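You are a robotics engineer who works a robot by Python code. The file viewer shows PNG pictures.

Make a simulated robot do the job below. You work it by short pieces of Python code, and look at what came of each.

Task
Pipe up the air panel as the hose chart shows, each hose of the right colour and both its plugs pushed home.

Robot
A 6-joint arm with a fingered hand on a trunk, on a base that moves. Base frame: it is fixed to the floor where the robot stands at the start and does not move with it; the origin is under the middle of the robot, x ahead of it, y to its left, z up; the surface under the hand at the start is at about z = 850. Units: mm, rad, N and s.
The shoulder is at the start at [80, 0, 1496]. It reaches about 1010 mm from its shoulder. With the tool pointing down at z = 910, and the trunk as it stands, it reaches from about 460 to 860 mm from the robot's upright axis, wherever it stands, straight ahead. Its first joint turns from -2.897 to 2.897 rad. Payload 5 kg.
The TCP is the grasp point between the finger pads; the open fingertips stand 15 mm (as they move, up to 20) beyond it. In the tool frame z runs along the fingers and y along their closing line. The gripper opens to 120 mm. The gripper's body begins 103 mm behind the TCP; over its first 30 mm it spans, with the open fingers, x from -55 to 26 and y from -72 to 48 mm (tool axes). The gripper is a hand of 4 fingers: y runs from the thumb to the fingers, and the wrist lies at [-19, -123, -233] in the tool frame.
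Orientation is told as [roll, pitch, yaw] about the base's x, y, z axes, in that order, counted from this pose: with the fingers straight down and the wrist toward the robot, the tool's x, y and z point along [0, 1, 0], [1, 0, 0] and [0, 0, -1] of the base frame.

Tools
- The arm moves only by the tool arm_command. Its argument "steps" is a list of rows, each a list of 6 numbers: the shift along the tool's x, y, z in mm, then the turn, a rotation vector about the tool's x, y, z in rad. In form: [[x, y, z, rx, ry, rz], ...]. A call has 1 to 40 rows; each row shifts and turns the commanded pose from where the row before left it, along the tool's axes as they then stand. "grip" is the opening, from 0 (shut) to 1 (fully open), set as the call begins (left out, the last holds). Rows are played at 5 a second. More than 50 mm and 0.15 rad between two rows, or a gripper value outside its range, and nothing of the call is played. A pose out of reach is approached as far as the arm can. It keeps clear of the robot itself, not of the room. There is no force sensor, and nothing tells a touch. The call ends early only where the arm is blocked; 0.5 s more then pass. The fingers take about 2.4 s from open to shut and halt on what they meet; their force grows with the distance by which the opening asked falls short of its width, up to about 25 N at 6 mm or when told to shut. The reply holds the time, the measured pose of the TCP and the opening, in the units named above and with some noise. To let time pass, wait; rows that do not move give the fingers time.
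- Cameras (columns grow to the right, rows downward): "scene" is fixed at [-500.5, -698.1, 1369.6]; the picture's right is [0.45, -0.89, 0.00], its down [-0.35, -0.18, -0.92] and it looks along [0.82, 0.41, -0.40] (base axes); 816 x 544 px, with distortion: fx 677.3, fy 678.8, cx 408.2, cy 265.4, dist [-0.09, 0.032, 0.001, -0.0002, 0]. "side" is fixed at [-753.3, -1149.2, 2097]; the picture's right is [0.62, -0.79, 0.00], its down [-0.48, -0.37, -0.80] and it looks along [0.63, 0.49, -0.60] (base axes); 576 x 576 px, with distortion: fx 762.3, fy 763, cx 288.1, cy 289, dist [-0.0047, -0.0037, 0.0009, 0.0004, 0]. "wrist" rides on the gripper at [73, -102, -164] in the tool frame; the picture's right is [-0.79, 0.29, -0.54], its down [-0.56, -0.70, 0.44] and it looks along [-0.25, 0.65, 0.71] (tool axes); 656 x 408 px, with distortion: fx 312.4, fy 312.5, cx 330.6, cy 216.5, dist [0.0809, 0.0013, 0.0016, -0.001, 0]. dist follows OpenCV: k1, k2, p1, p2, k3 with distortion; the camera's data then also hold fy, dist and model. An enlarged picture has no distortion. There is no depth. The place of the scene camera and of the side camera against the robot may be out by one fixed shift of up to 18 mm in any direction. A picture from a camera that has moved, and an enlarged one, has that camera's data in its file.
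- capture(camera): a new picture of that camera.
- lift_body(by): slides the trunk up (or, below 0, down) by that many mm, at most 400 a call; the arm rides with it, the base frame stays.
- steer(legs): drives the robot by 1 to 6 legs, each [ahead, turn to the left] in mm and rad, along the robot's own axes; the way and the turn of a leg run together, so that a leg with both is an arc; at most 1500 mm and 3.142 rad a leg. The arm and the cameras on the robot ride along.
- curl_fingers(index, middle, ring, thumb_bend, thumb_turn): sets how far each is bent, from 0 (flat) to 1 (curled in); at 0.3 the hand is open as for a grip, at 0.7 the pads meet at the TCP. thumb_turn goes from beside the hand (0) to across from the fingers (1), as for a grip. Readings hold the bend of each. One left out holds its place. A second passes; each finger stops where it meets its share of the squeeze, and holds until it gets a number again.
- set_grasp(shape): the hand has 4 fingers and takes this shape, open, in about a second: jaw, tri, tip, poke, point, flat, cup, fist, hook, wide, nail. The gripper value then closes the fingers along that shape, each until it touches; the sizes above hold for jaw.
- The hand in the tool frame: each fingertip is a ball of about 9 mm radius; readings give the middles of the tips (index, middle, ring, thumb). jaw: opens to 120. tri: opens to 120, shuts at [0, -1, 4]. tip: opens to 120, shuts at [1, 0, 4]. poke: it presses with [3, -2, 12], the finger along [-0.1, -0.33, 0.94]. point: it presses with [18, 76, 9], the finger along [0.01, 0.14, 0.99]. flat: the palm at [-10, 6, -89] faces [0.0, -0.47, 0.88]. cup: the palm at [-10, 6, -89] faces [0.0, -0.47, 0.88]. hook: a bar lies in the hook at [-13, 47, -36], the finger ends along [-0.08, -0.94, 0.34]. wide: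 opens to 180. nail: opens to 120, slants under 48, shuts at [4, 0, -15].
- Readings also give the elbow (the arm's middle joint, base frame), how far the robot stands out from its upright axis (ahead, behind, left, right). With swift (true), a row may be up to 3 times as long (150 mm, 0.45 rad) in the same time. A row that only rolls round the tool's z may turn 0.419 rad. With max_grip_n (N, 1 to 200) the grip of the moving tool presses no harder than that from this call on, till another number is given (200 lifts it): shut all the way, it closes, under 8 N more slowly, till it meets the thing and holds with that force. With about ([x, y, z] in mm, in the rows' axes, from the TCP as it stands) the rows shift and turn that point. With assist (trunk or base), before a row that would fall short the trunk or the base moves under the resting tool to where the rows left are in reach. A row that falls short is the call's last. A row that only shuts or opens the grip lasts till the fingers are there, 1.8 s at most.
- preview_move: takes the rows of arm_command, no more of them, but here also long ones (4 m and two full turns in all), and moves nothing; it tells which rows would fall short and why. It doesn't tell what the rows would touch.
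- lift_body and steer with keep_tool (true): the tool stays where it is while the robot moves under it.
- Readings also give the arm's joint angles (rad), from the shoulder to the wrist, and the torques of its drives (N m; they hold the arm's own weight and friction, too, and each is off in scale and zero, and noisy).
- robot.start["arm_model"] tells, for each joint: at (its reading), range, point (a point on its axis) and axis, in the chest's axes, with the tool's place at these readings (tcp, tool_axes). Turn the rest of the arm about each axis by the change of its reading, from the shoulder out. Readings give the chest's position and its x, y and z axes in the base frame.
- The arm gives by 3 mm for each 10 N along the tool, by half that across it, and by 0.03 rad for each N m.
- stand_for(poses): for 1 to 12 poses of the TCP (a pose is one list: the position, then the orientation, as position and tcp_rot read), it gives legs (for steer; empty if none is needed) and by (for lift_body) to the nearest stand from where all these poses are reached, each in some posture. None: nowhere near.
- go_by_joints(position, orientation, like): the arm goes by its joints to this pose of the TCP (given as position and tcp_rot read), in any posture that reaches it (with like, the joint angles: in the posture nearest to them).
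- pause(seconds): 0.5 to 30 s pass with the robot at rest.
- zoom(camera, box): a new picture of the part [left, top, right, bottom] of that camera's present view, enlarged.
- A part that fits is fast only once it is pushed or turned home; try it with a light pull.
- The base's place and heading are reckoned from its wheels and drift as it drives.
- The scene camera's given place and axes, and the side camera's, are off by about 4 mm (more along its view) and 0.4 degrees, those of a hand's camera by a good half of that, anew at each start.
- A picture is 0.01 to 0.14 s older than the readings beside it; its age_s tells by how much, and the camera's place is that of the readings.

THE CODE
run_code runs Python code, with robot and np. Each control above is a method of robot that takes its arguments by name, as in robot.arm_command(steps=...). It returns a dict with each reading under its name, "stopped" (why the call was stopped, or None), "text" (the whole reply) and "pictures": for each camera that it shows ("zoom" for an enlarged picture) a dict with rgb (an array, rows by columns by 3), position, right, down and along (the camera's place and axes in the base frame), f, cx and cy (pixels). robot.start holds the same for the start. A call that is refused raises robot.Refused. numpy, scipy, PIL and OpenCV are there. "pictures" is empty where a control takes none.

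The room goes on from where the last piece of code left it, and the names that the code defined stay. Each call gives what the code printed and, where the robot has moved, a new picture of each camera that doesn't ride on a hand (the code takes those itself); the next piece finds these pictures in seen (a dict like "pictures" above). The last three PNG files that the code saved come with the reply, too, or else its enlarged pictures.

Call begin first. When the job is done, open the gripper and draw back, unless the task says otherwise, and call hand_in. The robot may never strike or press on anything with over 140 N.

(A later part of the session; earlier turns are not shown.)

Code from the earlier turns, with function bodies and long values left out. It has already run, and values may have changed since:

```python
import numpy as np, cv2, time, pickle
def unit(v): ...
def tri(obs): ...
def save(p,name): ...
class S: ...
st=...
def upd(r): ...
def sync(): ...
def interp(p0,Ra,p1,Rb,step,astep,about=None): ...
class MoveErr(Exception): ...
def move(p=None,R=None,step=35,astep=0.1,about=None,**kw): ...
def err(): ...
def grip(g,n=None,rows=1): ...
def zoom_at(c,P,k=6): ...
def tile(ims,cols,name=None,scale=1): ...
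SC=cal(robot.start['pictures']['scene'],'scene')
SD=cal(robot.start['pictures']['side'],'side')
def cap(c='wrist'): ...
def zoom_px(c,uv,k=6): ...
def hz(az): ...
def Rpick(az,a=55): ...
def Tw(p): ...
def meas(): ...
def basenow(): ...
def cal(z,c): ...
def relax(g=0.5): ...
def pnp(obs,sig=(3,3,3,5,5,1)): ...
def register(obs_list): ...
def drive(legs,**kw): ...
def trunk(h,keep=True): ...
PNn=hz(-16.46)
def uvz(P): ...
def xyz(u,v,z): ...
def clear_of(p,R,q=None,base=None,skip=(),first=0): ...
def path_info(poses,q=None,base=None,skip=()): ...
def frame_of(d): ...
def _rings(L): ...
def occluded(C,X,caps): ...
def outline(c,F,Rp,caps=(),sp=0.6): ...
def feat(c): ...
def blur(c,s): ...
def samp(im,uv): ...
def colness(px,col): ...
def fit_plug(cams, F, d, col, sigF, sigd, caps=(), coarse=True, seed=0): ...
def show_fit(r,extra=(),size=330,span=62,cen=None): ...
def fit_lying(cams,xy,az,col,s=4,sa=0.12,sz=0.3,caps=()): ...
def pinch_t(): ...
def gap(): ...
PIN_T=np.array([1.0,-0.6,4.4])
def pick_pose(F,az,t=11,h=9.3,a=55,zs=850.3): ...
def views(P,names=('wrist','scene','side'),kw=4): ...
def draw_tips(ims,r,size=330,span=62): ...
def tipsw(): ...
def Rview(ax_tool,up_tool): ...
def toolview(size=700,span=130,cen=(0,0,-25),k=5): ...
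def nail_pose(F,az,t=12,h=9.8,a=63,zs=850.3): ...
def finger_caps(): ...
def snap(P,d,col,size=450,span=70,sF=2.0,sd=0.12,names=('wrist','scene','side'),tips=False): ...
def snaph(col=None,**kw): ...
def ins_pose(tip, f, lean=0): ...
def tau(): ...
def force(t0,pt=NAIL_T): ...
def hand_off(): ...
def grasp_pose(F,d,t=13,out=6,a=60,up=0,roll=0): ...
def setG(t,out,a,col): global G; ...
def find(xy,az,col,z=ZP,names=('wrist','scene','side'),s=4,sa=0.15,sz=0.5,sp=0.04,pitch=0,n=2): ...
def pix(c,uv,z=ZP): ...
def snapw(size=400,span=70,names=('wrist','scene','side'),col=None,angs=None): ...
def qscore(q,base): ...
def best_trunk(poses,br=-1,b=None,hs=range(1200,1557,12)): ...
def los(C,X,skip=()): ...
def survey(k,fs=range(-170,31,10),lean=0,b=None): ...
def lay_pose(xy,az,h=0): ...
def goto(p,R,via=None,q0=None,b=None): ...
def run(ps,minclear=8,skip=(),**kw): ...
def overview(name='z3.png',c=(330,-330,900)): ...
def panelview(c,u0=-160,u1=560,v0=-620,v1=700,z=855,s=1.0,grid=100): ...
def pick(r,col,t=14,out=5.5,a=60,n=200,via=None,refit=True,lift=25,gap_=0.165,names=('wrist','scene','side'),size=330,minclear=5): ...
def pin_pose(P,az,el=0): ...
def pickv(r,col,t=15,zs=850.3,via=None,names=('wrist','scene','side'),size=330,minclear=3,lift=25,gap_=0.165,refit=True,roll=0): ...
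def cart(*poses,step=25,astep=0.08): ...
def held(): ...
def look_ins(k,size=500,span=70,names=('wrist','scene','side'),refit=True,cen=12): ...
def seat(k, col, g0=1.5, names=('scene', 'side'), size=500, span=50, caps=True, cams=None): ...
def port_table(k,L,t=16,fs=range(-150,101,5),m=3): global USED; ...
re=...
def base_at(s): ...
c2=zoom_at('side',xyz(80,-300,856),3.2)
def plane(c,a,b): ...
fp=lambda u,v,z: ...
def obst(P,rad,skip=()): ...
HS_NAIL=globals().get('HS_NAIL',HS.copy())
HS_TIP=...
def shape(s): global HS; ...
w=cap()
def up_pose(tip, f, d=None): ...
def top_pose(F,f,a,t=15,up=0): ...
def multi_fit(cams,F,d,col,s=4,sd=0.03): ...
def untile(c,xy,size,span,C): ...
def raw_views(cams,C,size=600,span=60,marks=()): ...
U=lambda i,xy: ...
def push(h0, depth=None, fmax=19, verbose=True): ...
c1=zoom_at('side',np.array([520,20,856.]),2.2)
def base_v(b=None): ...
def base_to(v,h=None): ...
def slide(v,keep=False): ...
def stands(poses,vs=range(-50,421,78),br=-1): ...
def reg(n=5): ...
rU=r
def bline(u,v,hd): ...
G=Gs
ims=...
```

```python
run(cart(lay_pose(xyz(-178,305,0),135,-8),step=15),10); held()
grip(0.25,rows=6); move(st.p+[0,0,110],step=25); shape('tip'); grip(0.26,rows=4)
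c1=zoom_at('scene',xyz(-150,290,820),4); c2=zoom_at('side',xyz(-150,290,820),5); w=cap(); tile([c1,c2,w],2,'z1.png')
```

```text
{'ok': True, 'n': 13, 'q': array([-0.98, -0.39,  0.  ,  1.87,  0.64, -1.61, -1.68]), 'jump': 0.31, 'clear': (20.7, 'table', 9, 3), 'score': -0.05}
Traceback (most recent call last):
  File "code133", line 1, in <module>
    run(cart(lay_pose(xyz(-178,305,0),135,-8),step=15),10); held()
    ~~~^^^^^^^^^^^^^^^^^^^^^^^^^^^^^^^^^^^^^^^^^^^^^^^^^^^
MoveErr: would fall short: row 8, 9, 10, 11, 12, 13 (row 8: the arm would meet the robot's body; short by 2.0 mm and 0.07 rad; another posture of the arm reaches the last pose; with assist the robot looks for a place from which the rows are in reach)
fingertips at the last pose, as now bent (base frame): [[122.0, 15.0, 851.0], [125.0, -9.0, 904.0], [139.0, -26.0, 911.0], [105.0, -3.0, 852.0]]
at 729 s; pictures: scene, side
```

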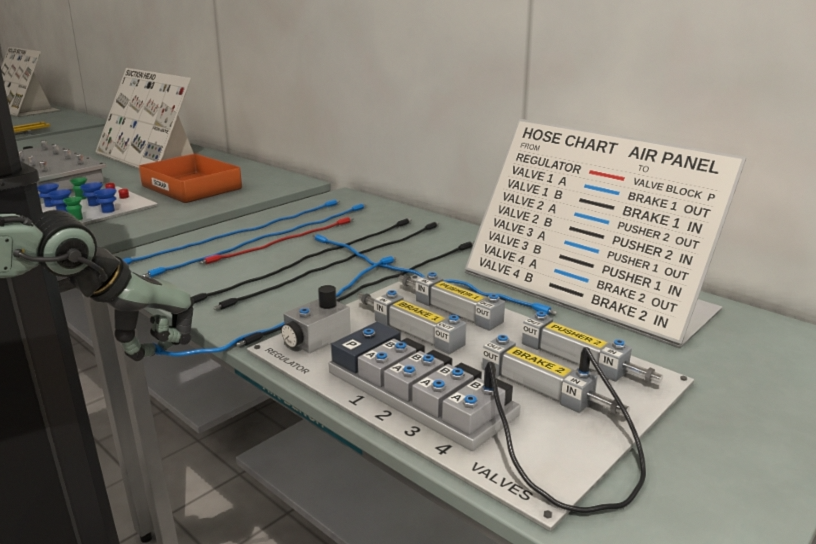

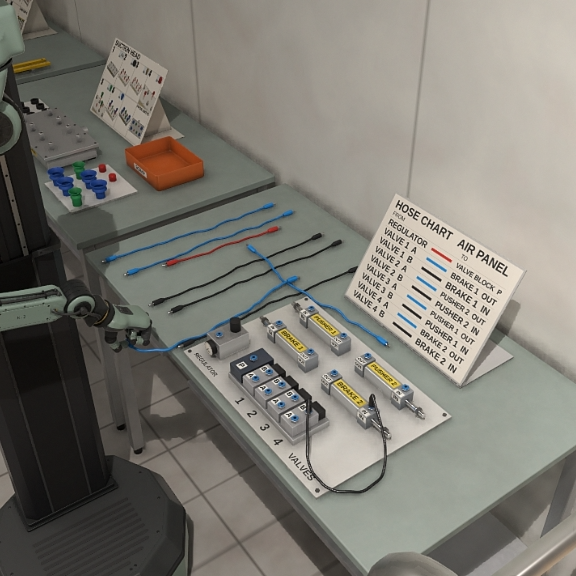

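```python
move(*lay_pose(xyz(-165,340,0),80,-12),about=G['F'],step=10); held()
grip(0.25,rows=6); move(st.p+[0,0,110],step=25); shape('tip'); grip(0.26,rows=4)
c1=zoom_at('scene',xyz(-150,290,820),4); c2=zoom_at('side',xyz(-150,290,820),5); w=cap(); tile([c1,c2,w],2,'z1.png')
```

```text
at 742 s; pictures: scene, side, z1.png
```

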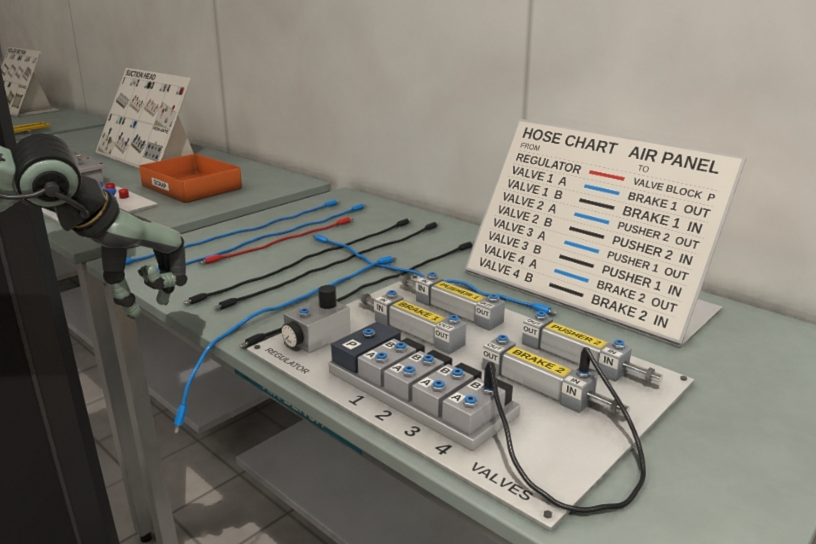

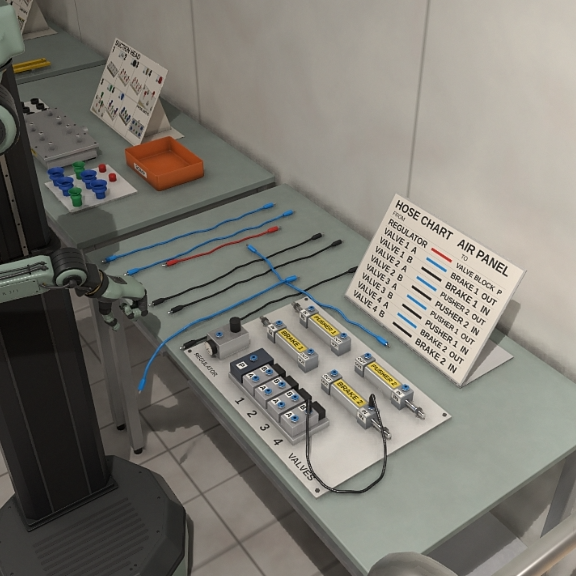

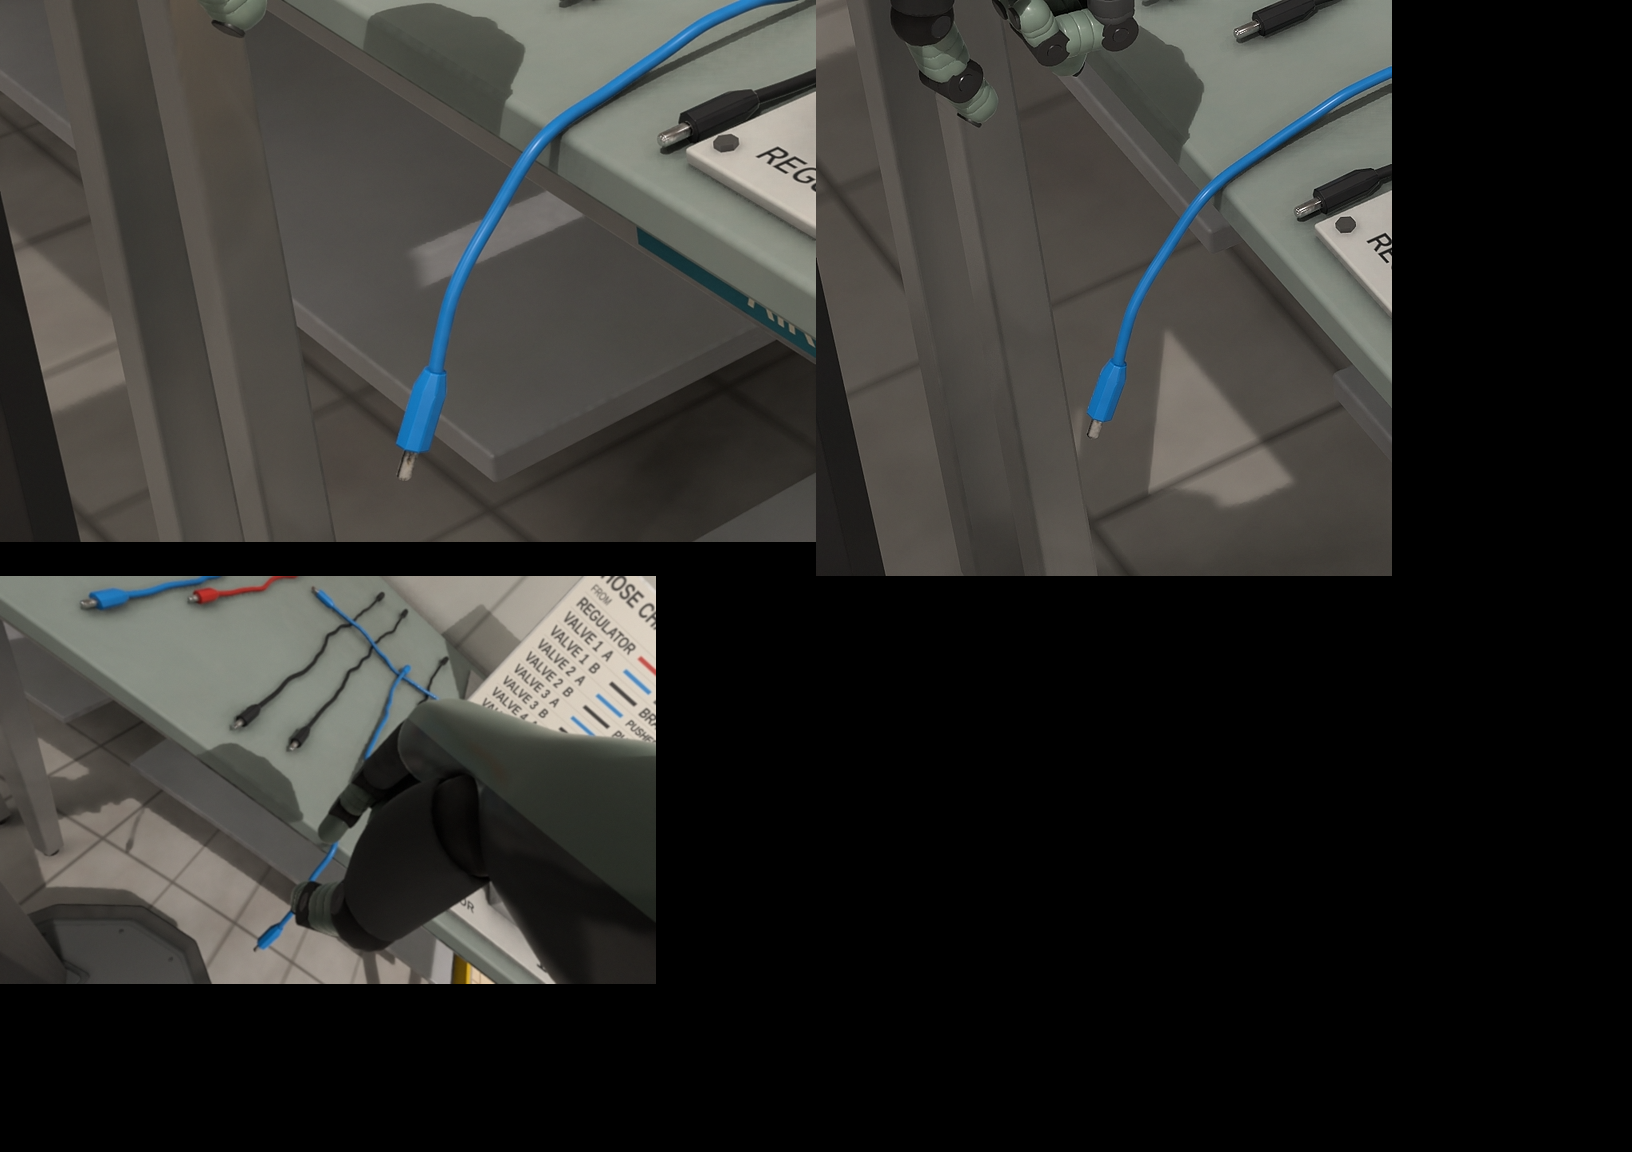

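```python
zw=zoom_px('wrist',(268,360),4)
Fr,e1=tri([(c1,(413,445)),(c2,(283,417)),(w,(260,369))]); Tl,e2=tri([(c1,(436,370)),(c2,(302,364)),(w,(281,351))]); print(uvz(Fr),e1,uvz(Tl),e2)
d=unit(Fr-Tl); cams=[zoom_at('scene',Fr),zoom_at('side',Fr),zw]
rs=[fit_plug(cams,Fr,d,'blue',np.eye(3)*2,frame_of(d)[:,:2]*0.12,(),seed=k) for k in range(2)]; r=max(rs,key=lambda r:sum(a for a,b in r['q'])); print(r['F'],uvz(r['F']),r['d'],r['q'])
tile(show_fit(r,size=400,span=80),3,'z1.png'); rH=r
src='''
def air_pose(F,d,f,a,t=14,back=0):
    # fingertip pinch on a plug in the air or in a port; f: azimuth toward which the fingers point (across the plug)
    d=unit(d); n=unit(hz(f)-(hz(f)@d)*d); ar=np.radians(a); z=np.cos(ar)*d+np.sin(ar)*n; x=np.sin(ar)*d-np.cos(ar)*n; R=np.c_[x,np.cross(z,x),z]
    return np.asarray(F,float)-t*d-back*z-R@PIN_T,R
'''
exec(src); open('libO.py','w').write(src)
for f in range(-160,41,20):
    for a in (50,):
        ps=[air_pose(r['F'],r['d'],f,a,back=k) for k in (0,50)]; print(f,a,clear_of(*ps[0]),stands(ps,vs=(140,220,300,380,420)))
```

```text
[-166.    282.3   747.36] [0.86 0.81 0.25] [-151.98  279.83  778.14] [0.66 0.97 1.57]
[109.51  -4.3  748.68] [-165.68  282.08  748.68] [-0.42  0.13 -0.9 ] [(163, 176), (135, 152), (99, 150)]
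-160 50 (-56.3, 'table', 13) v140 -0.40@1358 | v220 -0.25@1430 | v300 -0.13@1478 | v380 -0.00@1502 | v420 0.07@1526
-140 50 (-35.5, 'table', 13) v140 -0.40@1334 | v220 -0.29@1382 | v300 -0.09@1454 | v380 0.09@1502 | v420 0.15@1502
-120 50 (-19.3, 'table', 12) v140 -0.44@1358 | v220 -0.13@1430 | v300 0.09@1502 | v380 0.28@1526 | v420 0.35@1526
-100 50 (-6.8, 'table', 12) v140 -0.21@1406 | v220 0.11@1478 | v300 0.27@1550 | v380 0.45@1550 | v420 0.57@1550
-80 50 (8.2, 'table', 12) v140 0.01@1550 | v220 0.09@1550 | v300 0.22@1550 | v380 0.47@1550 | v420 0.61@1550
-60 50 (17.0, 'table', 11) v140 -0.01@1550 | v220 0.09@1550 | v300 0.30@1550 | v380 0.46@1502 | v420 0.38@1478
-40 50 (26.9, 'table', 11) v140 0.08@1550 | v220 0.29@1550 | v300 0.43@1502 | v380 0.12@1382 | v420 -0.17@1358
-20 50 (38.4, 'table', 11) v140 0.44@1478 | v220 0.51@1526 | v300 0.19@1406 | v380 -0.23@1262 | v420 -0.22@1550
0 50 (46.9, 'table', 10) v140 0.54@1454 | v220 0.26@1382 | v300 -0.04@1550 | v380 0.05@1550 | v420 0.00@1550
20 50 (28.3, 'table', 14) v140 0.30@1454 | v220 0.16@1550 | v300 -0.01@1550 | v380 -0.16@1526 | v420 -0.12@1550
40 50 (-14.2, 'box5', 15) v140 0.10@1502 | v220 -0.05@1526 | v300 -0.10@1550 | v380 -0.12@1550 | v420 -0.21@1526
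at 742 s; pictures: z1.png
```

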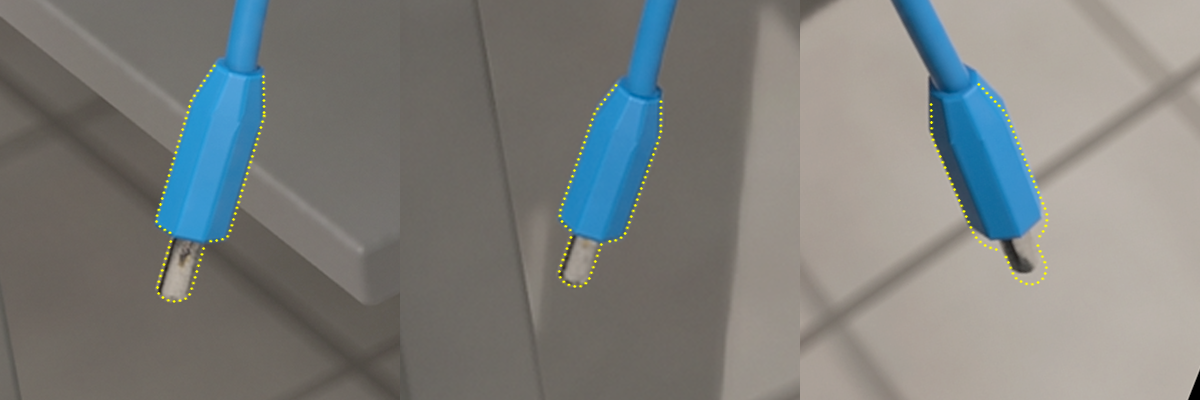

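```python
src='''
def wfit(F,d,col,s=2.0,sd=0.05,k=3):
    z=zoom_at('wrist',F-8*d,k); a=unit(F-z['position'])
    rs=[fit_plug([z],F,d,col,frame_of(a)*[s,s,0.3],frame_of(d)[:,:2]*sd,finger_caps(),seed=j) for j in range(2)]
    return max(rs,key=lambda r:r['q'][0][0])
def pinch(F,d,col,f,a=50,t=14,via=None,minclear=6,skip=()):
    global G
    F=np.array(F,float); grip(0.24,rows=1)
    run(goto(*air_pose(F,d,f,a,t,back=45),via=via),minclear,skip=skip); sync(); move(*air_pose(F,d,f,a,t,back=22),step=12)
    r=wfit(F,d,col); ims=show_fit(r,size=330,span=80); print('shift',r['F']-F,r['d'],r['q'])
    if r['q'][0][0]<0.55*r['q'][0][1] or np.linalg.norm(r['F']-F)>5: tile(ims,1,'z1.png'); raise MoveErr('refit doubtful')
    F=F+(r['F']-12*r['d'])-(F-12*d); relax(0.6)
    move(*air_pose(F,d,f,a,t),step=8); p,R=meas()
    G=dict(F=R.T@(F-p),d=R.T@d,col=col)
    grip(0,n=5,rows=9); w1=st.r['gripper_width']; grip(0,n=200,rows=5); print('width',w1,st.r['gripper_width'],st.r['fingertips'][0],st.r['fingertips'][3])
    return ims
def inhand(names=('wrist','scene','side'),size=330,span=80,sF=1.5,sd=0.1,n=2):
    p,R=meas(); F=p+R@G['F']; d=R@unit(G['d']); cams=views(F-6*d,names); caps=finger_caps()
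    rs=[fit_plug(cams,F,d,G['col'],np.eye(3)*sF,frame_of(d)[:,:2]*sd,caps,seed=j) for j in range(n)]; r=max(rs,key=lambda r:sum(a-0.5*(b-a) for a,b in r['q']))
    G['F']=R.T@(r['F']-p); G['d']=R.T@r['d']; G['r']=r; d=G['d']
    print('G',G['F'],'a %.1f yaw %.1f'%(np.degrees(np.arctan2(d[0],d[2])),np.degrees(np.arcsin(d[1]))),r['q'],'w',st.r['gripper_width'])
    return show_fit(r,size=size,span=span)
'''
exec(src); open('libP.py','w').write(src)
trunk(1502)
ims=pinch(rH['F'],rH['d'],'blue',-62,50,via=[air_pose(rH['F']+[0,0,90]-25*PNn,rH['d'],-62,50,back=60)])
ims+=inhand(); tile(ims,4,'z1.png')
```

```text
{'ok': True, 'n': 16, 'q': array([-2.12, -0.65,  0.  ,  1.99, -0.43, -0.9 , -0.32]), 'jump': 0.1, 'clear': (24.0, 'table', 11, 15), 'score': 0.12}
shift [ 0.96  1.68 -0.45] [-0.41  0.14 -0.9 ] [(134, 155)]
width 2.9 2.2 [2.4, 10.0, 5.8] [-0.1, -15.3, 2.8]
G [11.1  -3.53 16.19] a 48.8 yaw -5.5 [(87, 107), (121, 138), (97, 117)] w 2.2
at 754 s; pictures: scene, side, z1.png
```

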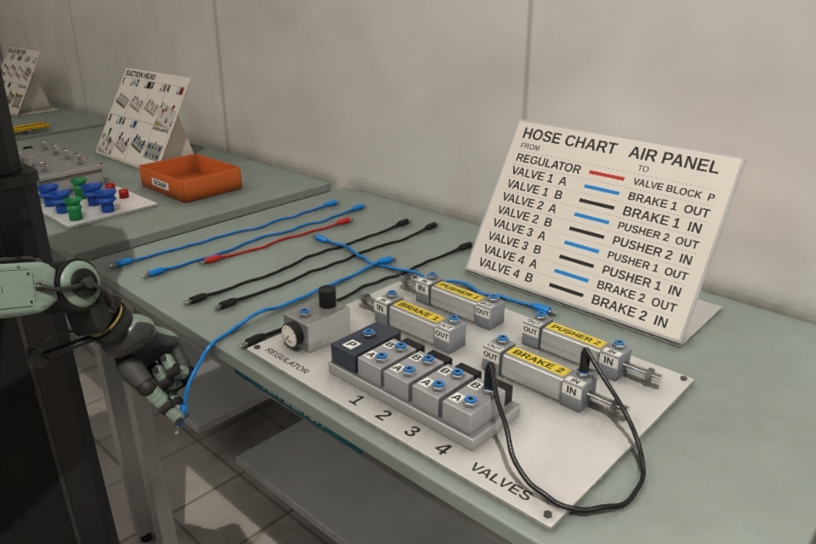

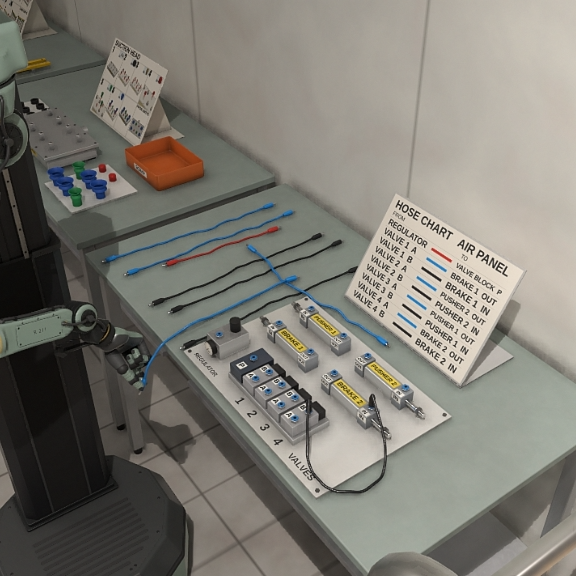

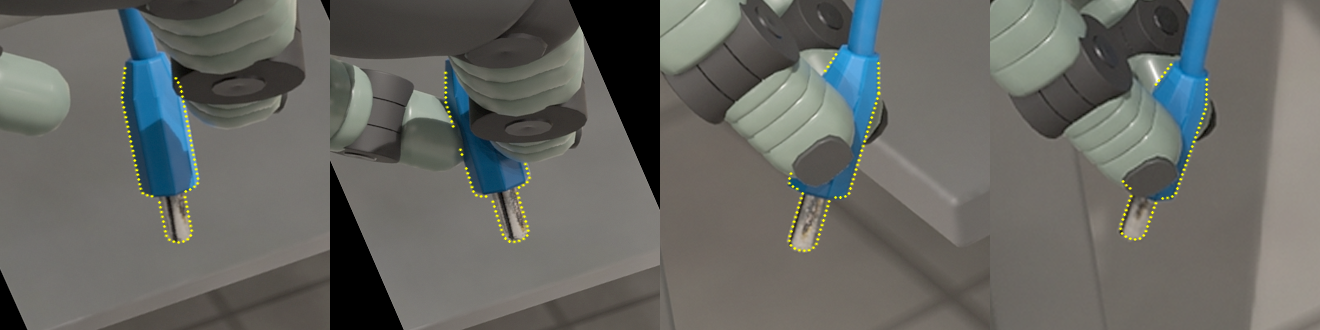

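```python
p0=st.p.copy()
run(interp(st.p,st.R,st.p+[0,0,130]-10*PNn,st.R,20,0.1),8); held(); trunk(1556)
ps=cart(up_pose(xyz(-140,240,960),-80),up_pose(xyz(-90,130,1040),-95),up_pose(xyz(20,20,1040),-110),step=22)
run(ps,15); held(); print(st.r['gripper_width'])
overview(c=xyz(150,200,900))
```

```text
{'ok': True, 'n': 7, 'q': array([-1.91, -0.74,  0.  ,  2.3 , -0.26, -1.04, -0.65]), 'jump': 0.07, 'clear': (17.2, 'table', 11, 0), 'score': 0.23}
Traceback (most recent call last):
  File "code137", line 2, in <module>
    run(interp(st.p,st.R,st.p+[0,0,130]-10*PNn,st.R,20,0.1),8); held(); trunk(1556)
                                                                ~~~~^^
MoveErr: plug lost
at 756 s; pictures: scene, side
```

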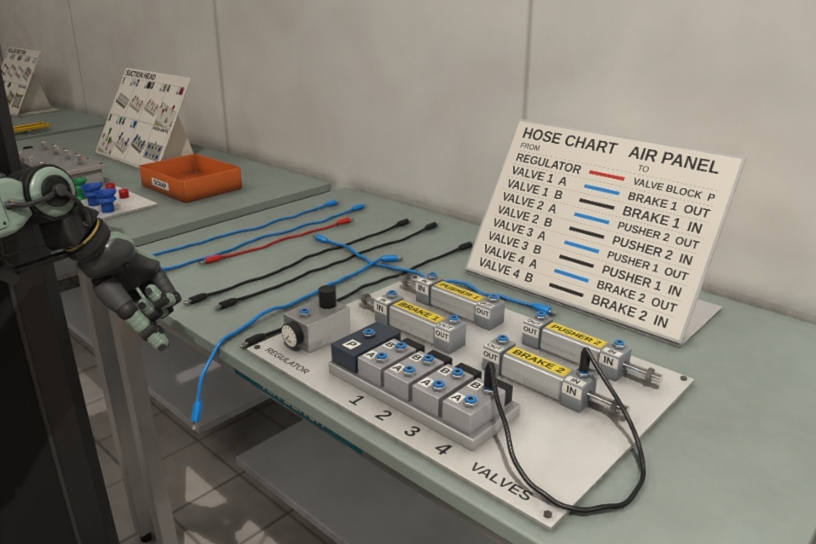

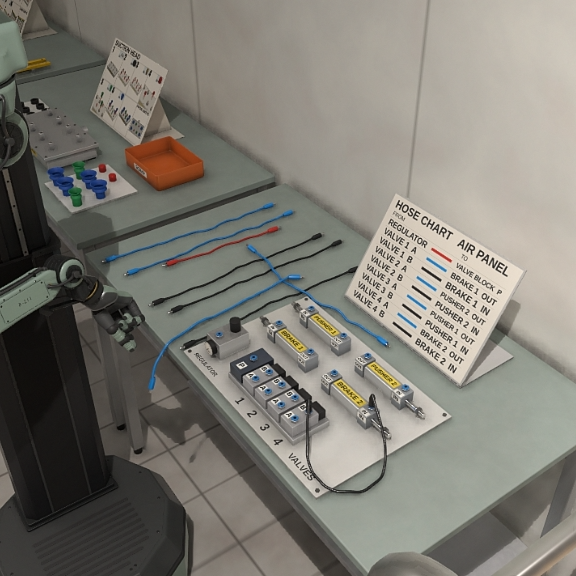

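```python
def hang_fit(F0,d0,col,names=('scene','side'),s=10):
    cams=[zoom_at(c,F0,3.5 if c!='wrist' else 3) for c in names]
    rs=[fit_plug(cams,F0,d0,col,np.eye(3)*s,frame_of(d0)[:,:2]*0.15,(),seed=k) for k in range(4)]; r=max(rs,key=lambda r:sum(a for a,b in r['q']))
    cams=views(r['F'],names); r=fit_plug(cams,r['F'],r['d'],col,np.eye(3)*1.5,frame_of(r['d'])[:,:2]*0.08,())
    print(r['F'],uvz(r['F']),r['d'],r['q']); return r
grip(0.24,rows=4)
F0,e=tri([(SC,(194.5,421)),(SD,(151.5,388))]); print(uvz(F0),e)
rH=hang_fit(F0,rH['d'],'blue',s=4); tile(show_fit(rH,size=330,span=90),2,'z1.png')
```

```text
[-141.22  272.98  745.37] [1.48 1.48]
[109.88 -12.49 764.65] [-163.01  274.33  764.65] [-0.47  0.19 -0.86] [(164, 177), (150, 152)]
at 760 s; pictures: scene, side, z1.png
```

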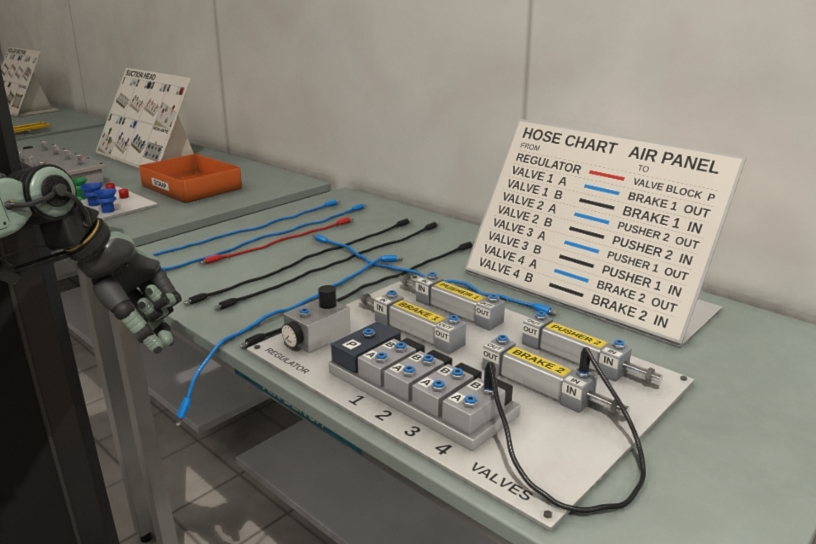

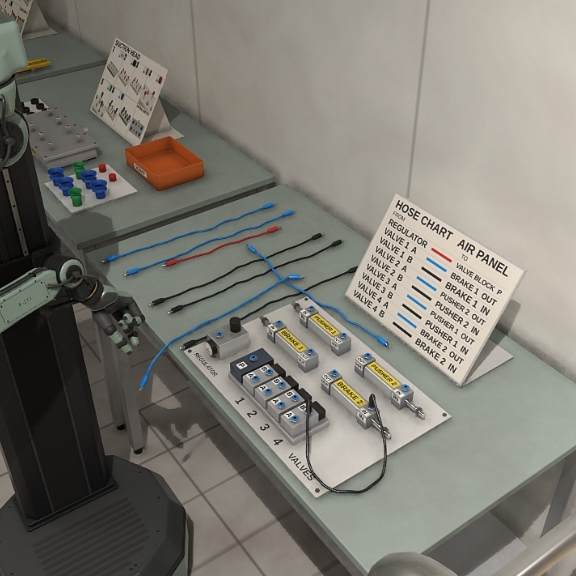

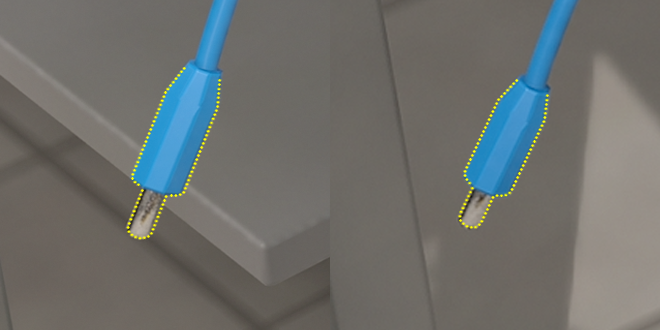

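```python
src='''
def air_pose(F,d,f,a,t=14,back=0,out=0,ctr=None):
    d=unit(d); n=unit(hz(f)-(hz(f)@d)*d); ar=np.radians(a); z=np.cos(ar)*d+np.sin(ar)*n; x=np.sin(ar)*d-np.cos(ar)*n; R=np.c_[x,np.cross(z,x),z]
    return np.asarray(F,float)-t*d-out*n-back*z-R@(PIN_T if ctr is None else ctr),R
def pinch(F,d,col,f,a=50,t=14,via=None,minclear=6,skip=(),out=0,n=200,ctr=None,g0=0.24,b1=22):
    global G
    F=np.array(F,float); grip(g0,rows=1); ap=lambda F,b:air_pose(F,d,f,a,t,b,out,ctr)
    run(goto(*ap(F,b1+23),via=via),minclear,skip=skip); sync(); move(*ap(F,b1),step=12)
    r=wfit(F,d,col); ims=show_fit(r,size=330,span=80); print('shift',r['F']-F,r['d'],r['q'])
    if r['q'][0][0]<0.55*r['q'][0][1] or np.linalg.norm(r['F']-F)>5: tile(ims,1,'z1.png'); raise MoveErr('refit doubtful')
    F=F+(r['F']-12*r['d'])-(F-12*d); relax(0.6)
    move(*ap(F,0),step=8); p,R=meas()
    G=dict(F=R.T@(F-p),d=R.T@d,col=col)
    grip(0,n=5,rows=9); w1=st.r['gripper_width']
    if n>5: grip(0,n=n,rows=5)
    print('width',w1,st.r['gripper_width'],st.r['fingertips'])
    return ims
'''
exec(src); open('libQ.py','w').write(src)
upd(robot.pause(seconds=4)); rH=hang_fit(rH['F'],rH['d'],'blue',s=2,names=('scene','side'))
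ims=pinch(rH['F'],rH['d'],'blue',-62,50,out=-3,n=8)
ims+=inhand(); upd(robot.pause(seconds=5)); ims+=inhand()[1:]; print(st.r['fingertips']); tile(ims,3,'z1.png')
```

```text
[109.24 -13.22 765.41] [-163.42  273.46  765.41] [-0.48  0.18 -0.86] [(167, 177), (147, 152)]
{'ok': True, 'n': 3, 'q': array([-1.89, -0.62,  0.  ,  2.06, -0.23, -1.  , -0.63]), 'jump': 0.09, 'clear': (11.1, 'table', 11, 2), 'score': 0.32}
shift [ 0.59 -0.55  0.83] [-0.5   0.16 -0.85] [(119, 138)]
width 0.2 0.2 [[2.6, 7.0, 4.7], [-10.6, -1.6, -69.4], [-33.1, -4.9, -77.6], [0.2, -5.4, 3.3]]
G [ 5.83  3.63 16.05] a 40.5 yaw -0.6 [(20, 50), (78, 131), (55, 114)] w 0.2
G [ 5.61  3.48 15.77] a 40.4 yaw -0.4 [(19, 47), (82, 131), (54, 112)] w 0.2
[[2.6, 7.0, 4.7], [-10.6, -1.6, -69.4], [-33.1, -4.9, -77.6], [0.2, -5.4, 3.3]]
at 776 s; pictures: scene, side, z1.png
```

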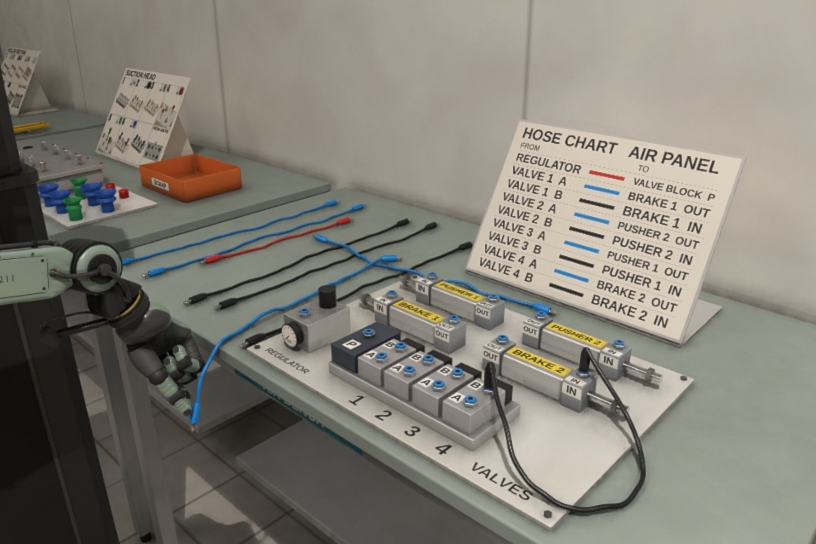

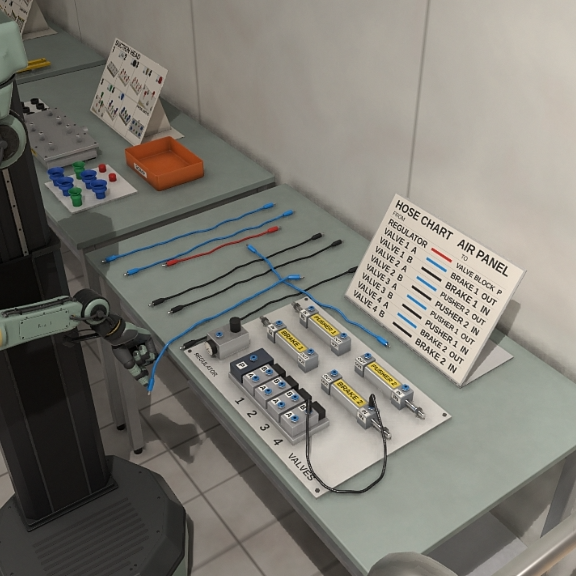

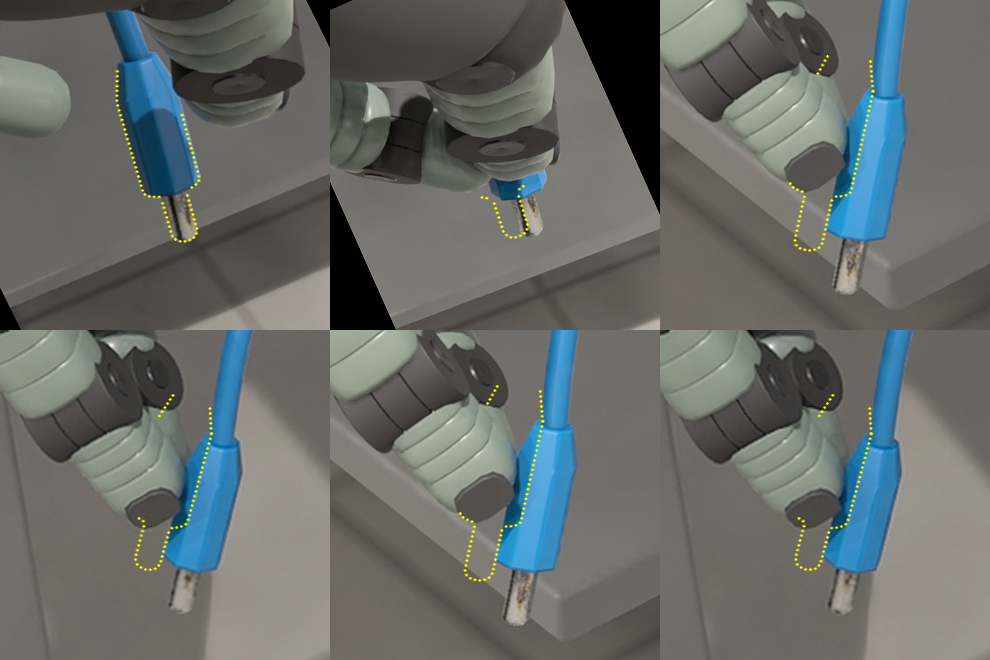

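```python
grip(0.2,rows=6); upd(robot.pause(seconds=3))
p,R=meas(); C=p+R@PIN_T; cams=views(C,('wrist','scene','side'))
r=fit_plug(cams[1:],rH['F'],rH['d'],'blue',np.eye(3)*2,frame_of(rH['d'])[:,:2]*0.08,finger_caps()); print(r['F'],r['d'],r['q'],'tool',R.T@(r['F']-14*r['d']-p),st.r['fingertips'],err())
r['cams']=cams
tile(draw_tips(show_fit(r,size=550,span=90),r,550,90),3,'z1.png')
```

```text
[109.1  -20.92 761.83] [-0.49  0.11 -0.87] [(121, 135), (100, 112)] tool [ 1.74 -0.98  9.63] [[0.9, 21.6, 5.2], [-12.6, -3.8, -55.7], [-33.1, -7.9, -66.1], [-0.6, -22.0, 4.7]] [-0.69 -1.27  1.4   0.37  1.52 -7.38]
at 781 s; pictures: scene, side, z1.png
```

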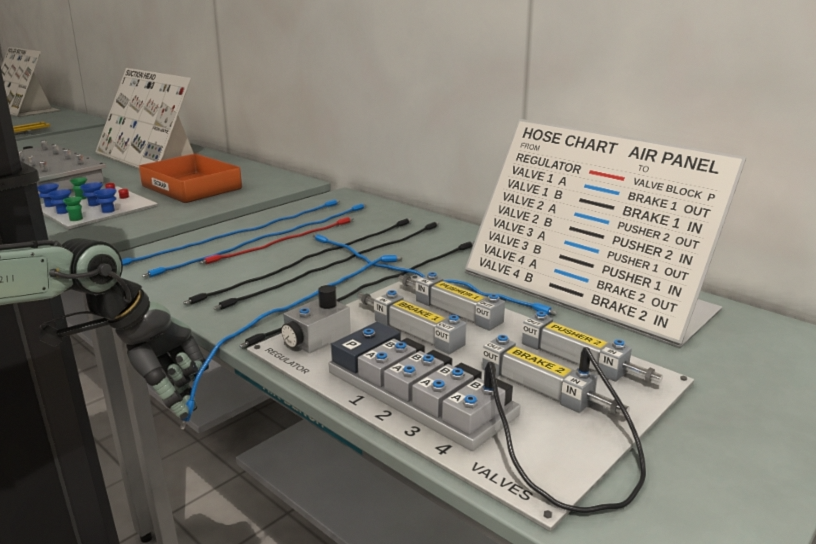

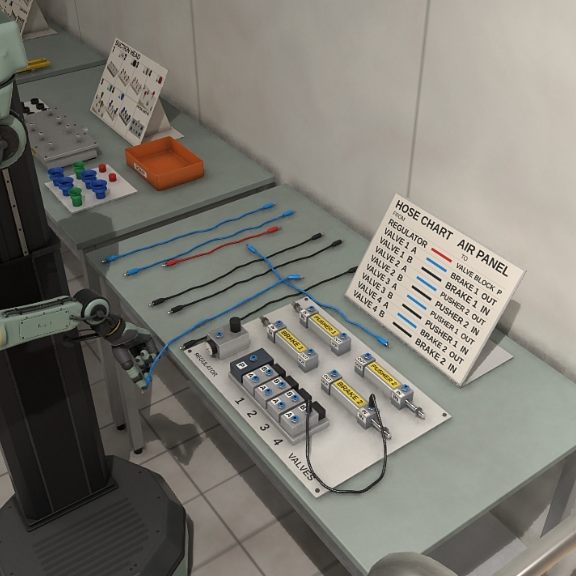

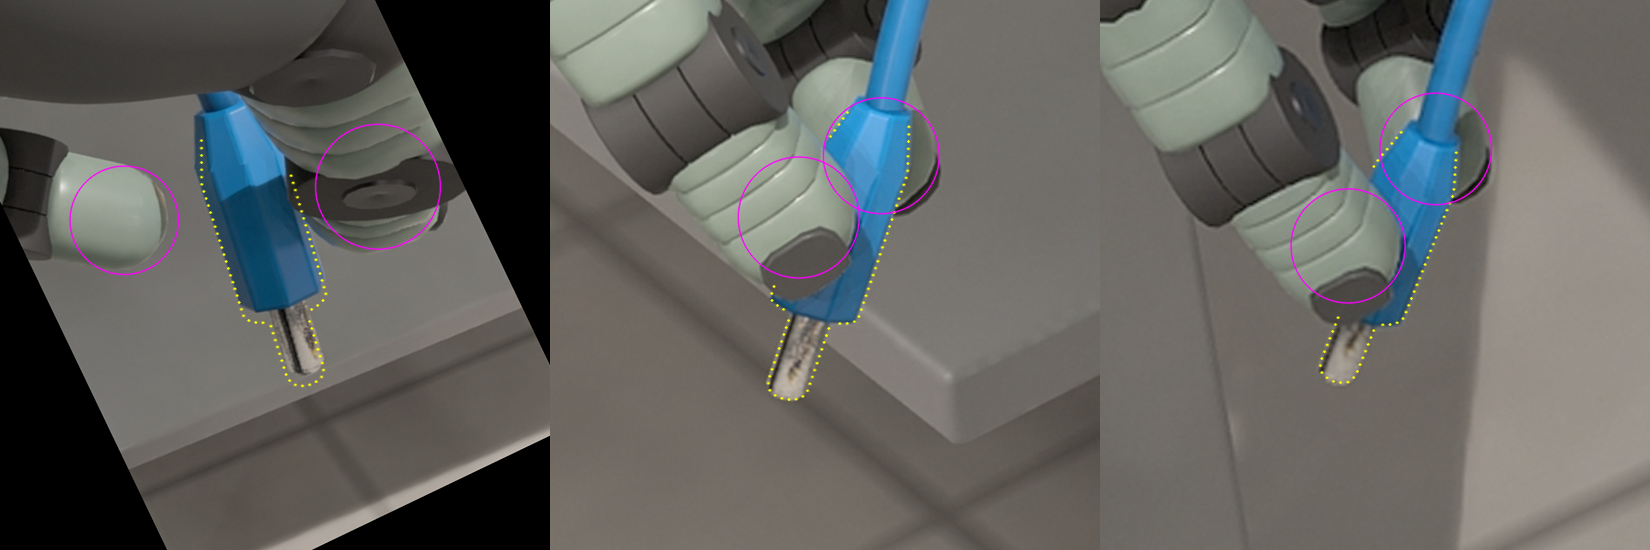

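```python
def delta(r):
    p,R=meas(); ft=np.array(st.r['fingertips']); c=(ft[0]+ft[3])/2; d=R.T@r['d']; e=R.T@(r['F']-p)-c; n=unit([-d[2],0,d[0]])
    return dict(t=round(float(e@d),1),out=round(float(e@n),1),y=round(float((e-(e@d)*d)[1]),1),a=round(float(np.degrees(np.arctan2(d[0],d[2]))),1)),R@n
def refit2(r): 
    cams=views(r['F']-6*r['d'],('scene','side')); return fit_plug(cams,r['F'],r['d'],'blue',np.eye(3)*2,frame_of(r['d'])[:,:2]*0.08,finger_caps())
for it in range(3):
    dl,n=delta(r); print(dl,r['q'])
    if abs(dl['out']+1.2)<0.7: break
    move(st.p+n*(dl['out']+1.2)+r['d']*(dl['t']-15),step=3); upd(robot.pause(seconds=1.5)); r=refit2(r)
ims=draw_tips(show_fit(r,size=400,span=80),r,400,80)
grip(0,n=5,rows=9); r=refit2(r); print(delta(r)[0],r['q'],st.r['gripper_width'],st.r['fingertips'])
ims+=draw_tips(show_fit(r,size=400,span=80),r,400,80)
tile(ims,4,'z1.png')
```

```text
{'t': 18.4, 'out': 2.3, 'y': -0.6, 'a': 46.3} [(121, 135), (100, 112)]
{'t': 15.5, 'out': 8.6, 'y': -0.3, 'a': 41.8} [(136, 148), (115, 129)]
{'t': 9.7, 'out': 8.4, 'y': 2.6, 'a': 32.9} [(72, 155), (69, 140)]
{'t': 16.9, 'out': 7.6, 'y': 0.7, 'a': 41.1} [(107, 139), (65, 118)] 0.0 [[2.3, 6.6, 6.1], [-12.0, -3.3, -68.1], [-33.3, -5.6, -76.1], [0.5, -8.1, 3.8]]
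at 794 s; pictures: scene, side, z1.png
```

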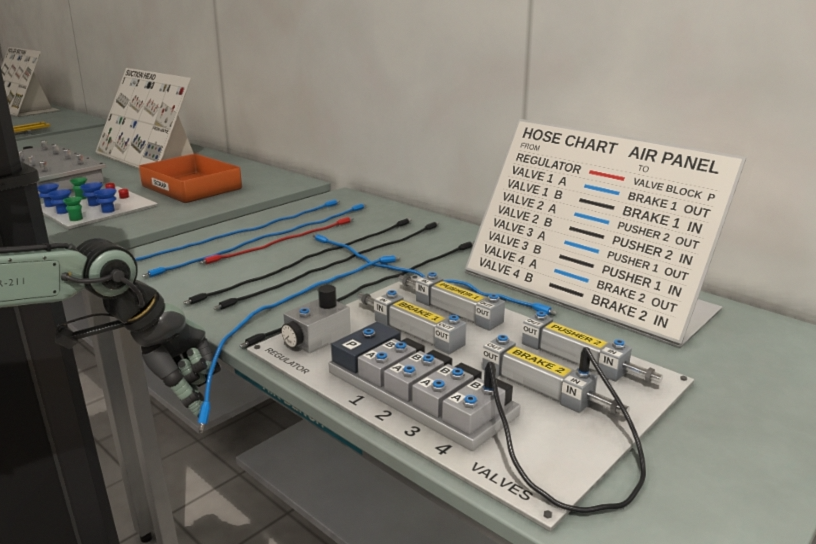

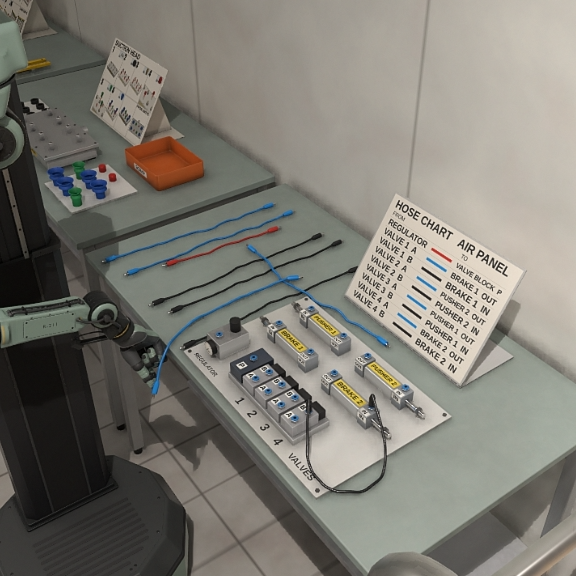

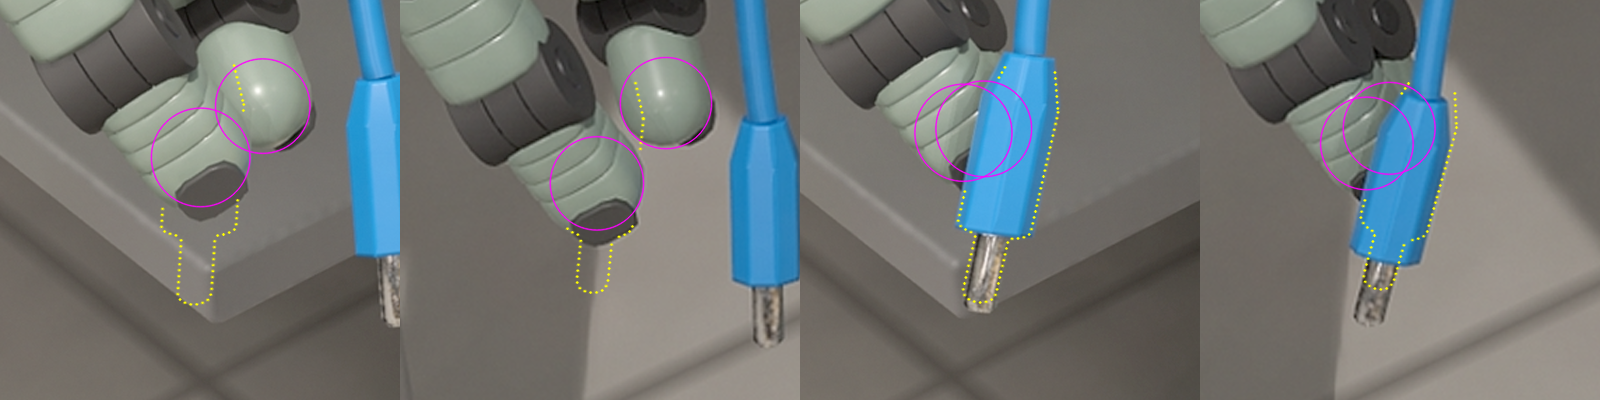

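```python
grip(0.26,rows=3); move(st.p-st.R[:,2]*70+[0,0,10],step=20)
HS=HS_NAIL; Gs=dict(G)
for k in ['B2OUT','P2OUT','P1OUT','B1OUT','P2IN']:
    for L in (16,20,25):
        tb=port_table(k,L,t=15,fs=range(-150,11,5),m=4); s=''; last=None
        for f,c,bl in tb:
            if last is not None and last[0]==f-5 and last[1]==bl: s+=',%d'%f
            else: s+=' | %s: %d'%('+'.join(bl) or '-',f)
            last=(f,bl)
        print(k,'L',L,re.sub(r'(-?\d+)(?:,-?\d+)*,(-?\d+)',r'\1..\2',s))
G=Gs; HS=HS_TIP
```

```text
B2OUT L 16  | B1OUT: -150 | B1OUT: -120..-115 | 3B+4B: -10..5 | -: 10
B2OUT L 20  | B1OUT: -150 | B1OUT: -120..-115 | 3B+4B: -10..0 | 4B: 5 | -: 10
B2OUT L 25  | B1OUT: -150..-145 | B1OUT: -130..-110 | 2B+B1OUT: -60 | 2B: -55..-50 | 2B+3B: -45..-40 | 3B: -35 | 4B: -15..-5 | -: 0..10
P2OUT L 16  | P1OUT: -150 | P1OUT: -120 | B1OUT+P1OUT: -90 | B2OUT: -10..-5
P2OUT L 20  | P1OUT: -150 | P1OUT: -120 | B1OUT+P1OUT: -90 | B2OUT: -10..-5 | B2OUT: 5..10
P2OUT L 25  | P1OUT: -150..-145 | P1OUT: -130..-100 | -: -95 | P1OUT: -90 | B2OUT: -15..-10 | -: -5..0 | B2OUT: 5..10
P1OUT L 16  | -: -150 | P1IN: -145 | P1IN: -125..-120 | -: -90..-75 | B1OUT+B2OUT: -5
P1OUT L 20  | -: -150..-145 | P1IN: -140..-115 | -: -110..-105 | -: -90..-75 | B1OUT+B2OUT: -5
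P1OUT L 25  | -: -150..-75 | -: -5..0 | B1OUT: 5..10
B1OUT L 16  | -: -150 | B1IN: -145 | B1IN: -125..-120 | P: -80..-75
B1OUT L 20  | -: -150..-145 | B1IN: -140..-120 | -: -80 | P: -75
B1OUT L 25  | -: -150..-120 | -: -85..-75 | P: -60..-55 | 1B: -50..-35
P2IN L 16  | -: -150 | P2OUT: -120..-105 | -: -90 | B2IN: -50..10
P2IN L 20  | -: -150 | P2OUT: -125..-115 | -: -110..-105 | -: -90 | B2IN: -50..10
P2IN L 25  | -: -150..-145 | -: -130..-90 | B2IN: -50..-10 | -: -5..0 | B2IN: 5..10
at 799 s; pictures: scene, side
```

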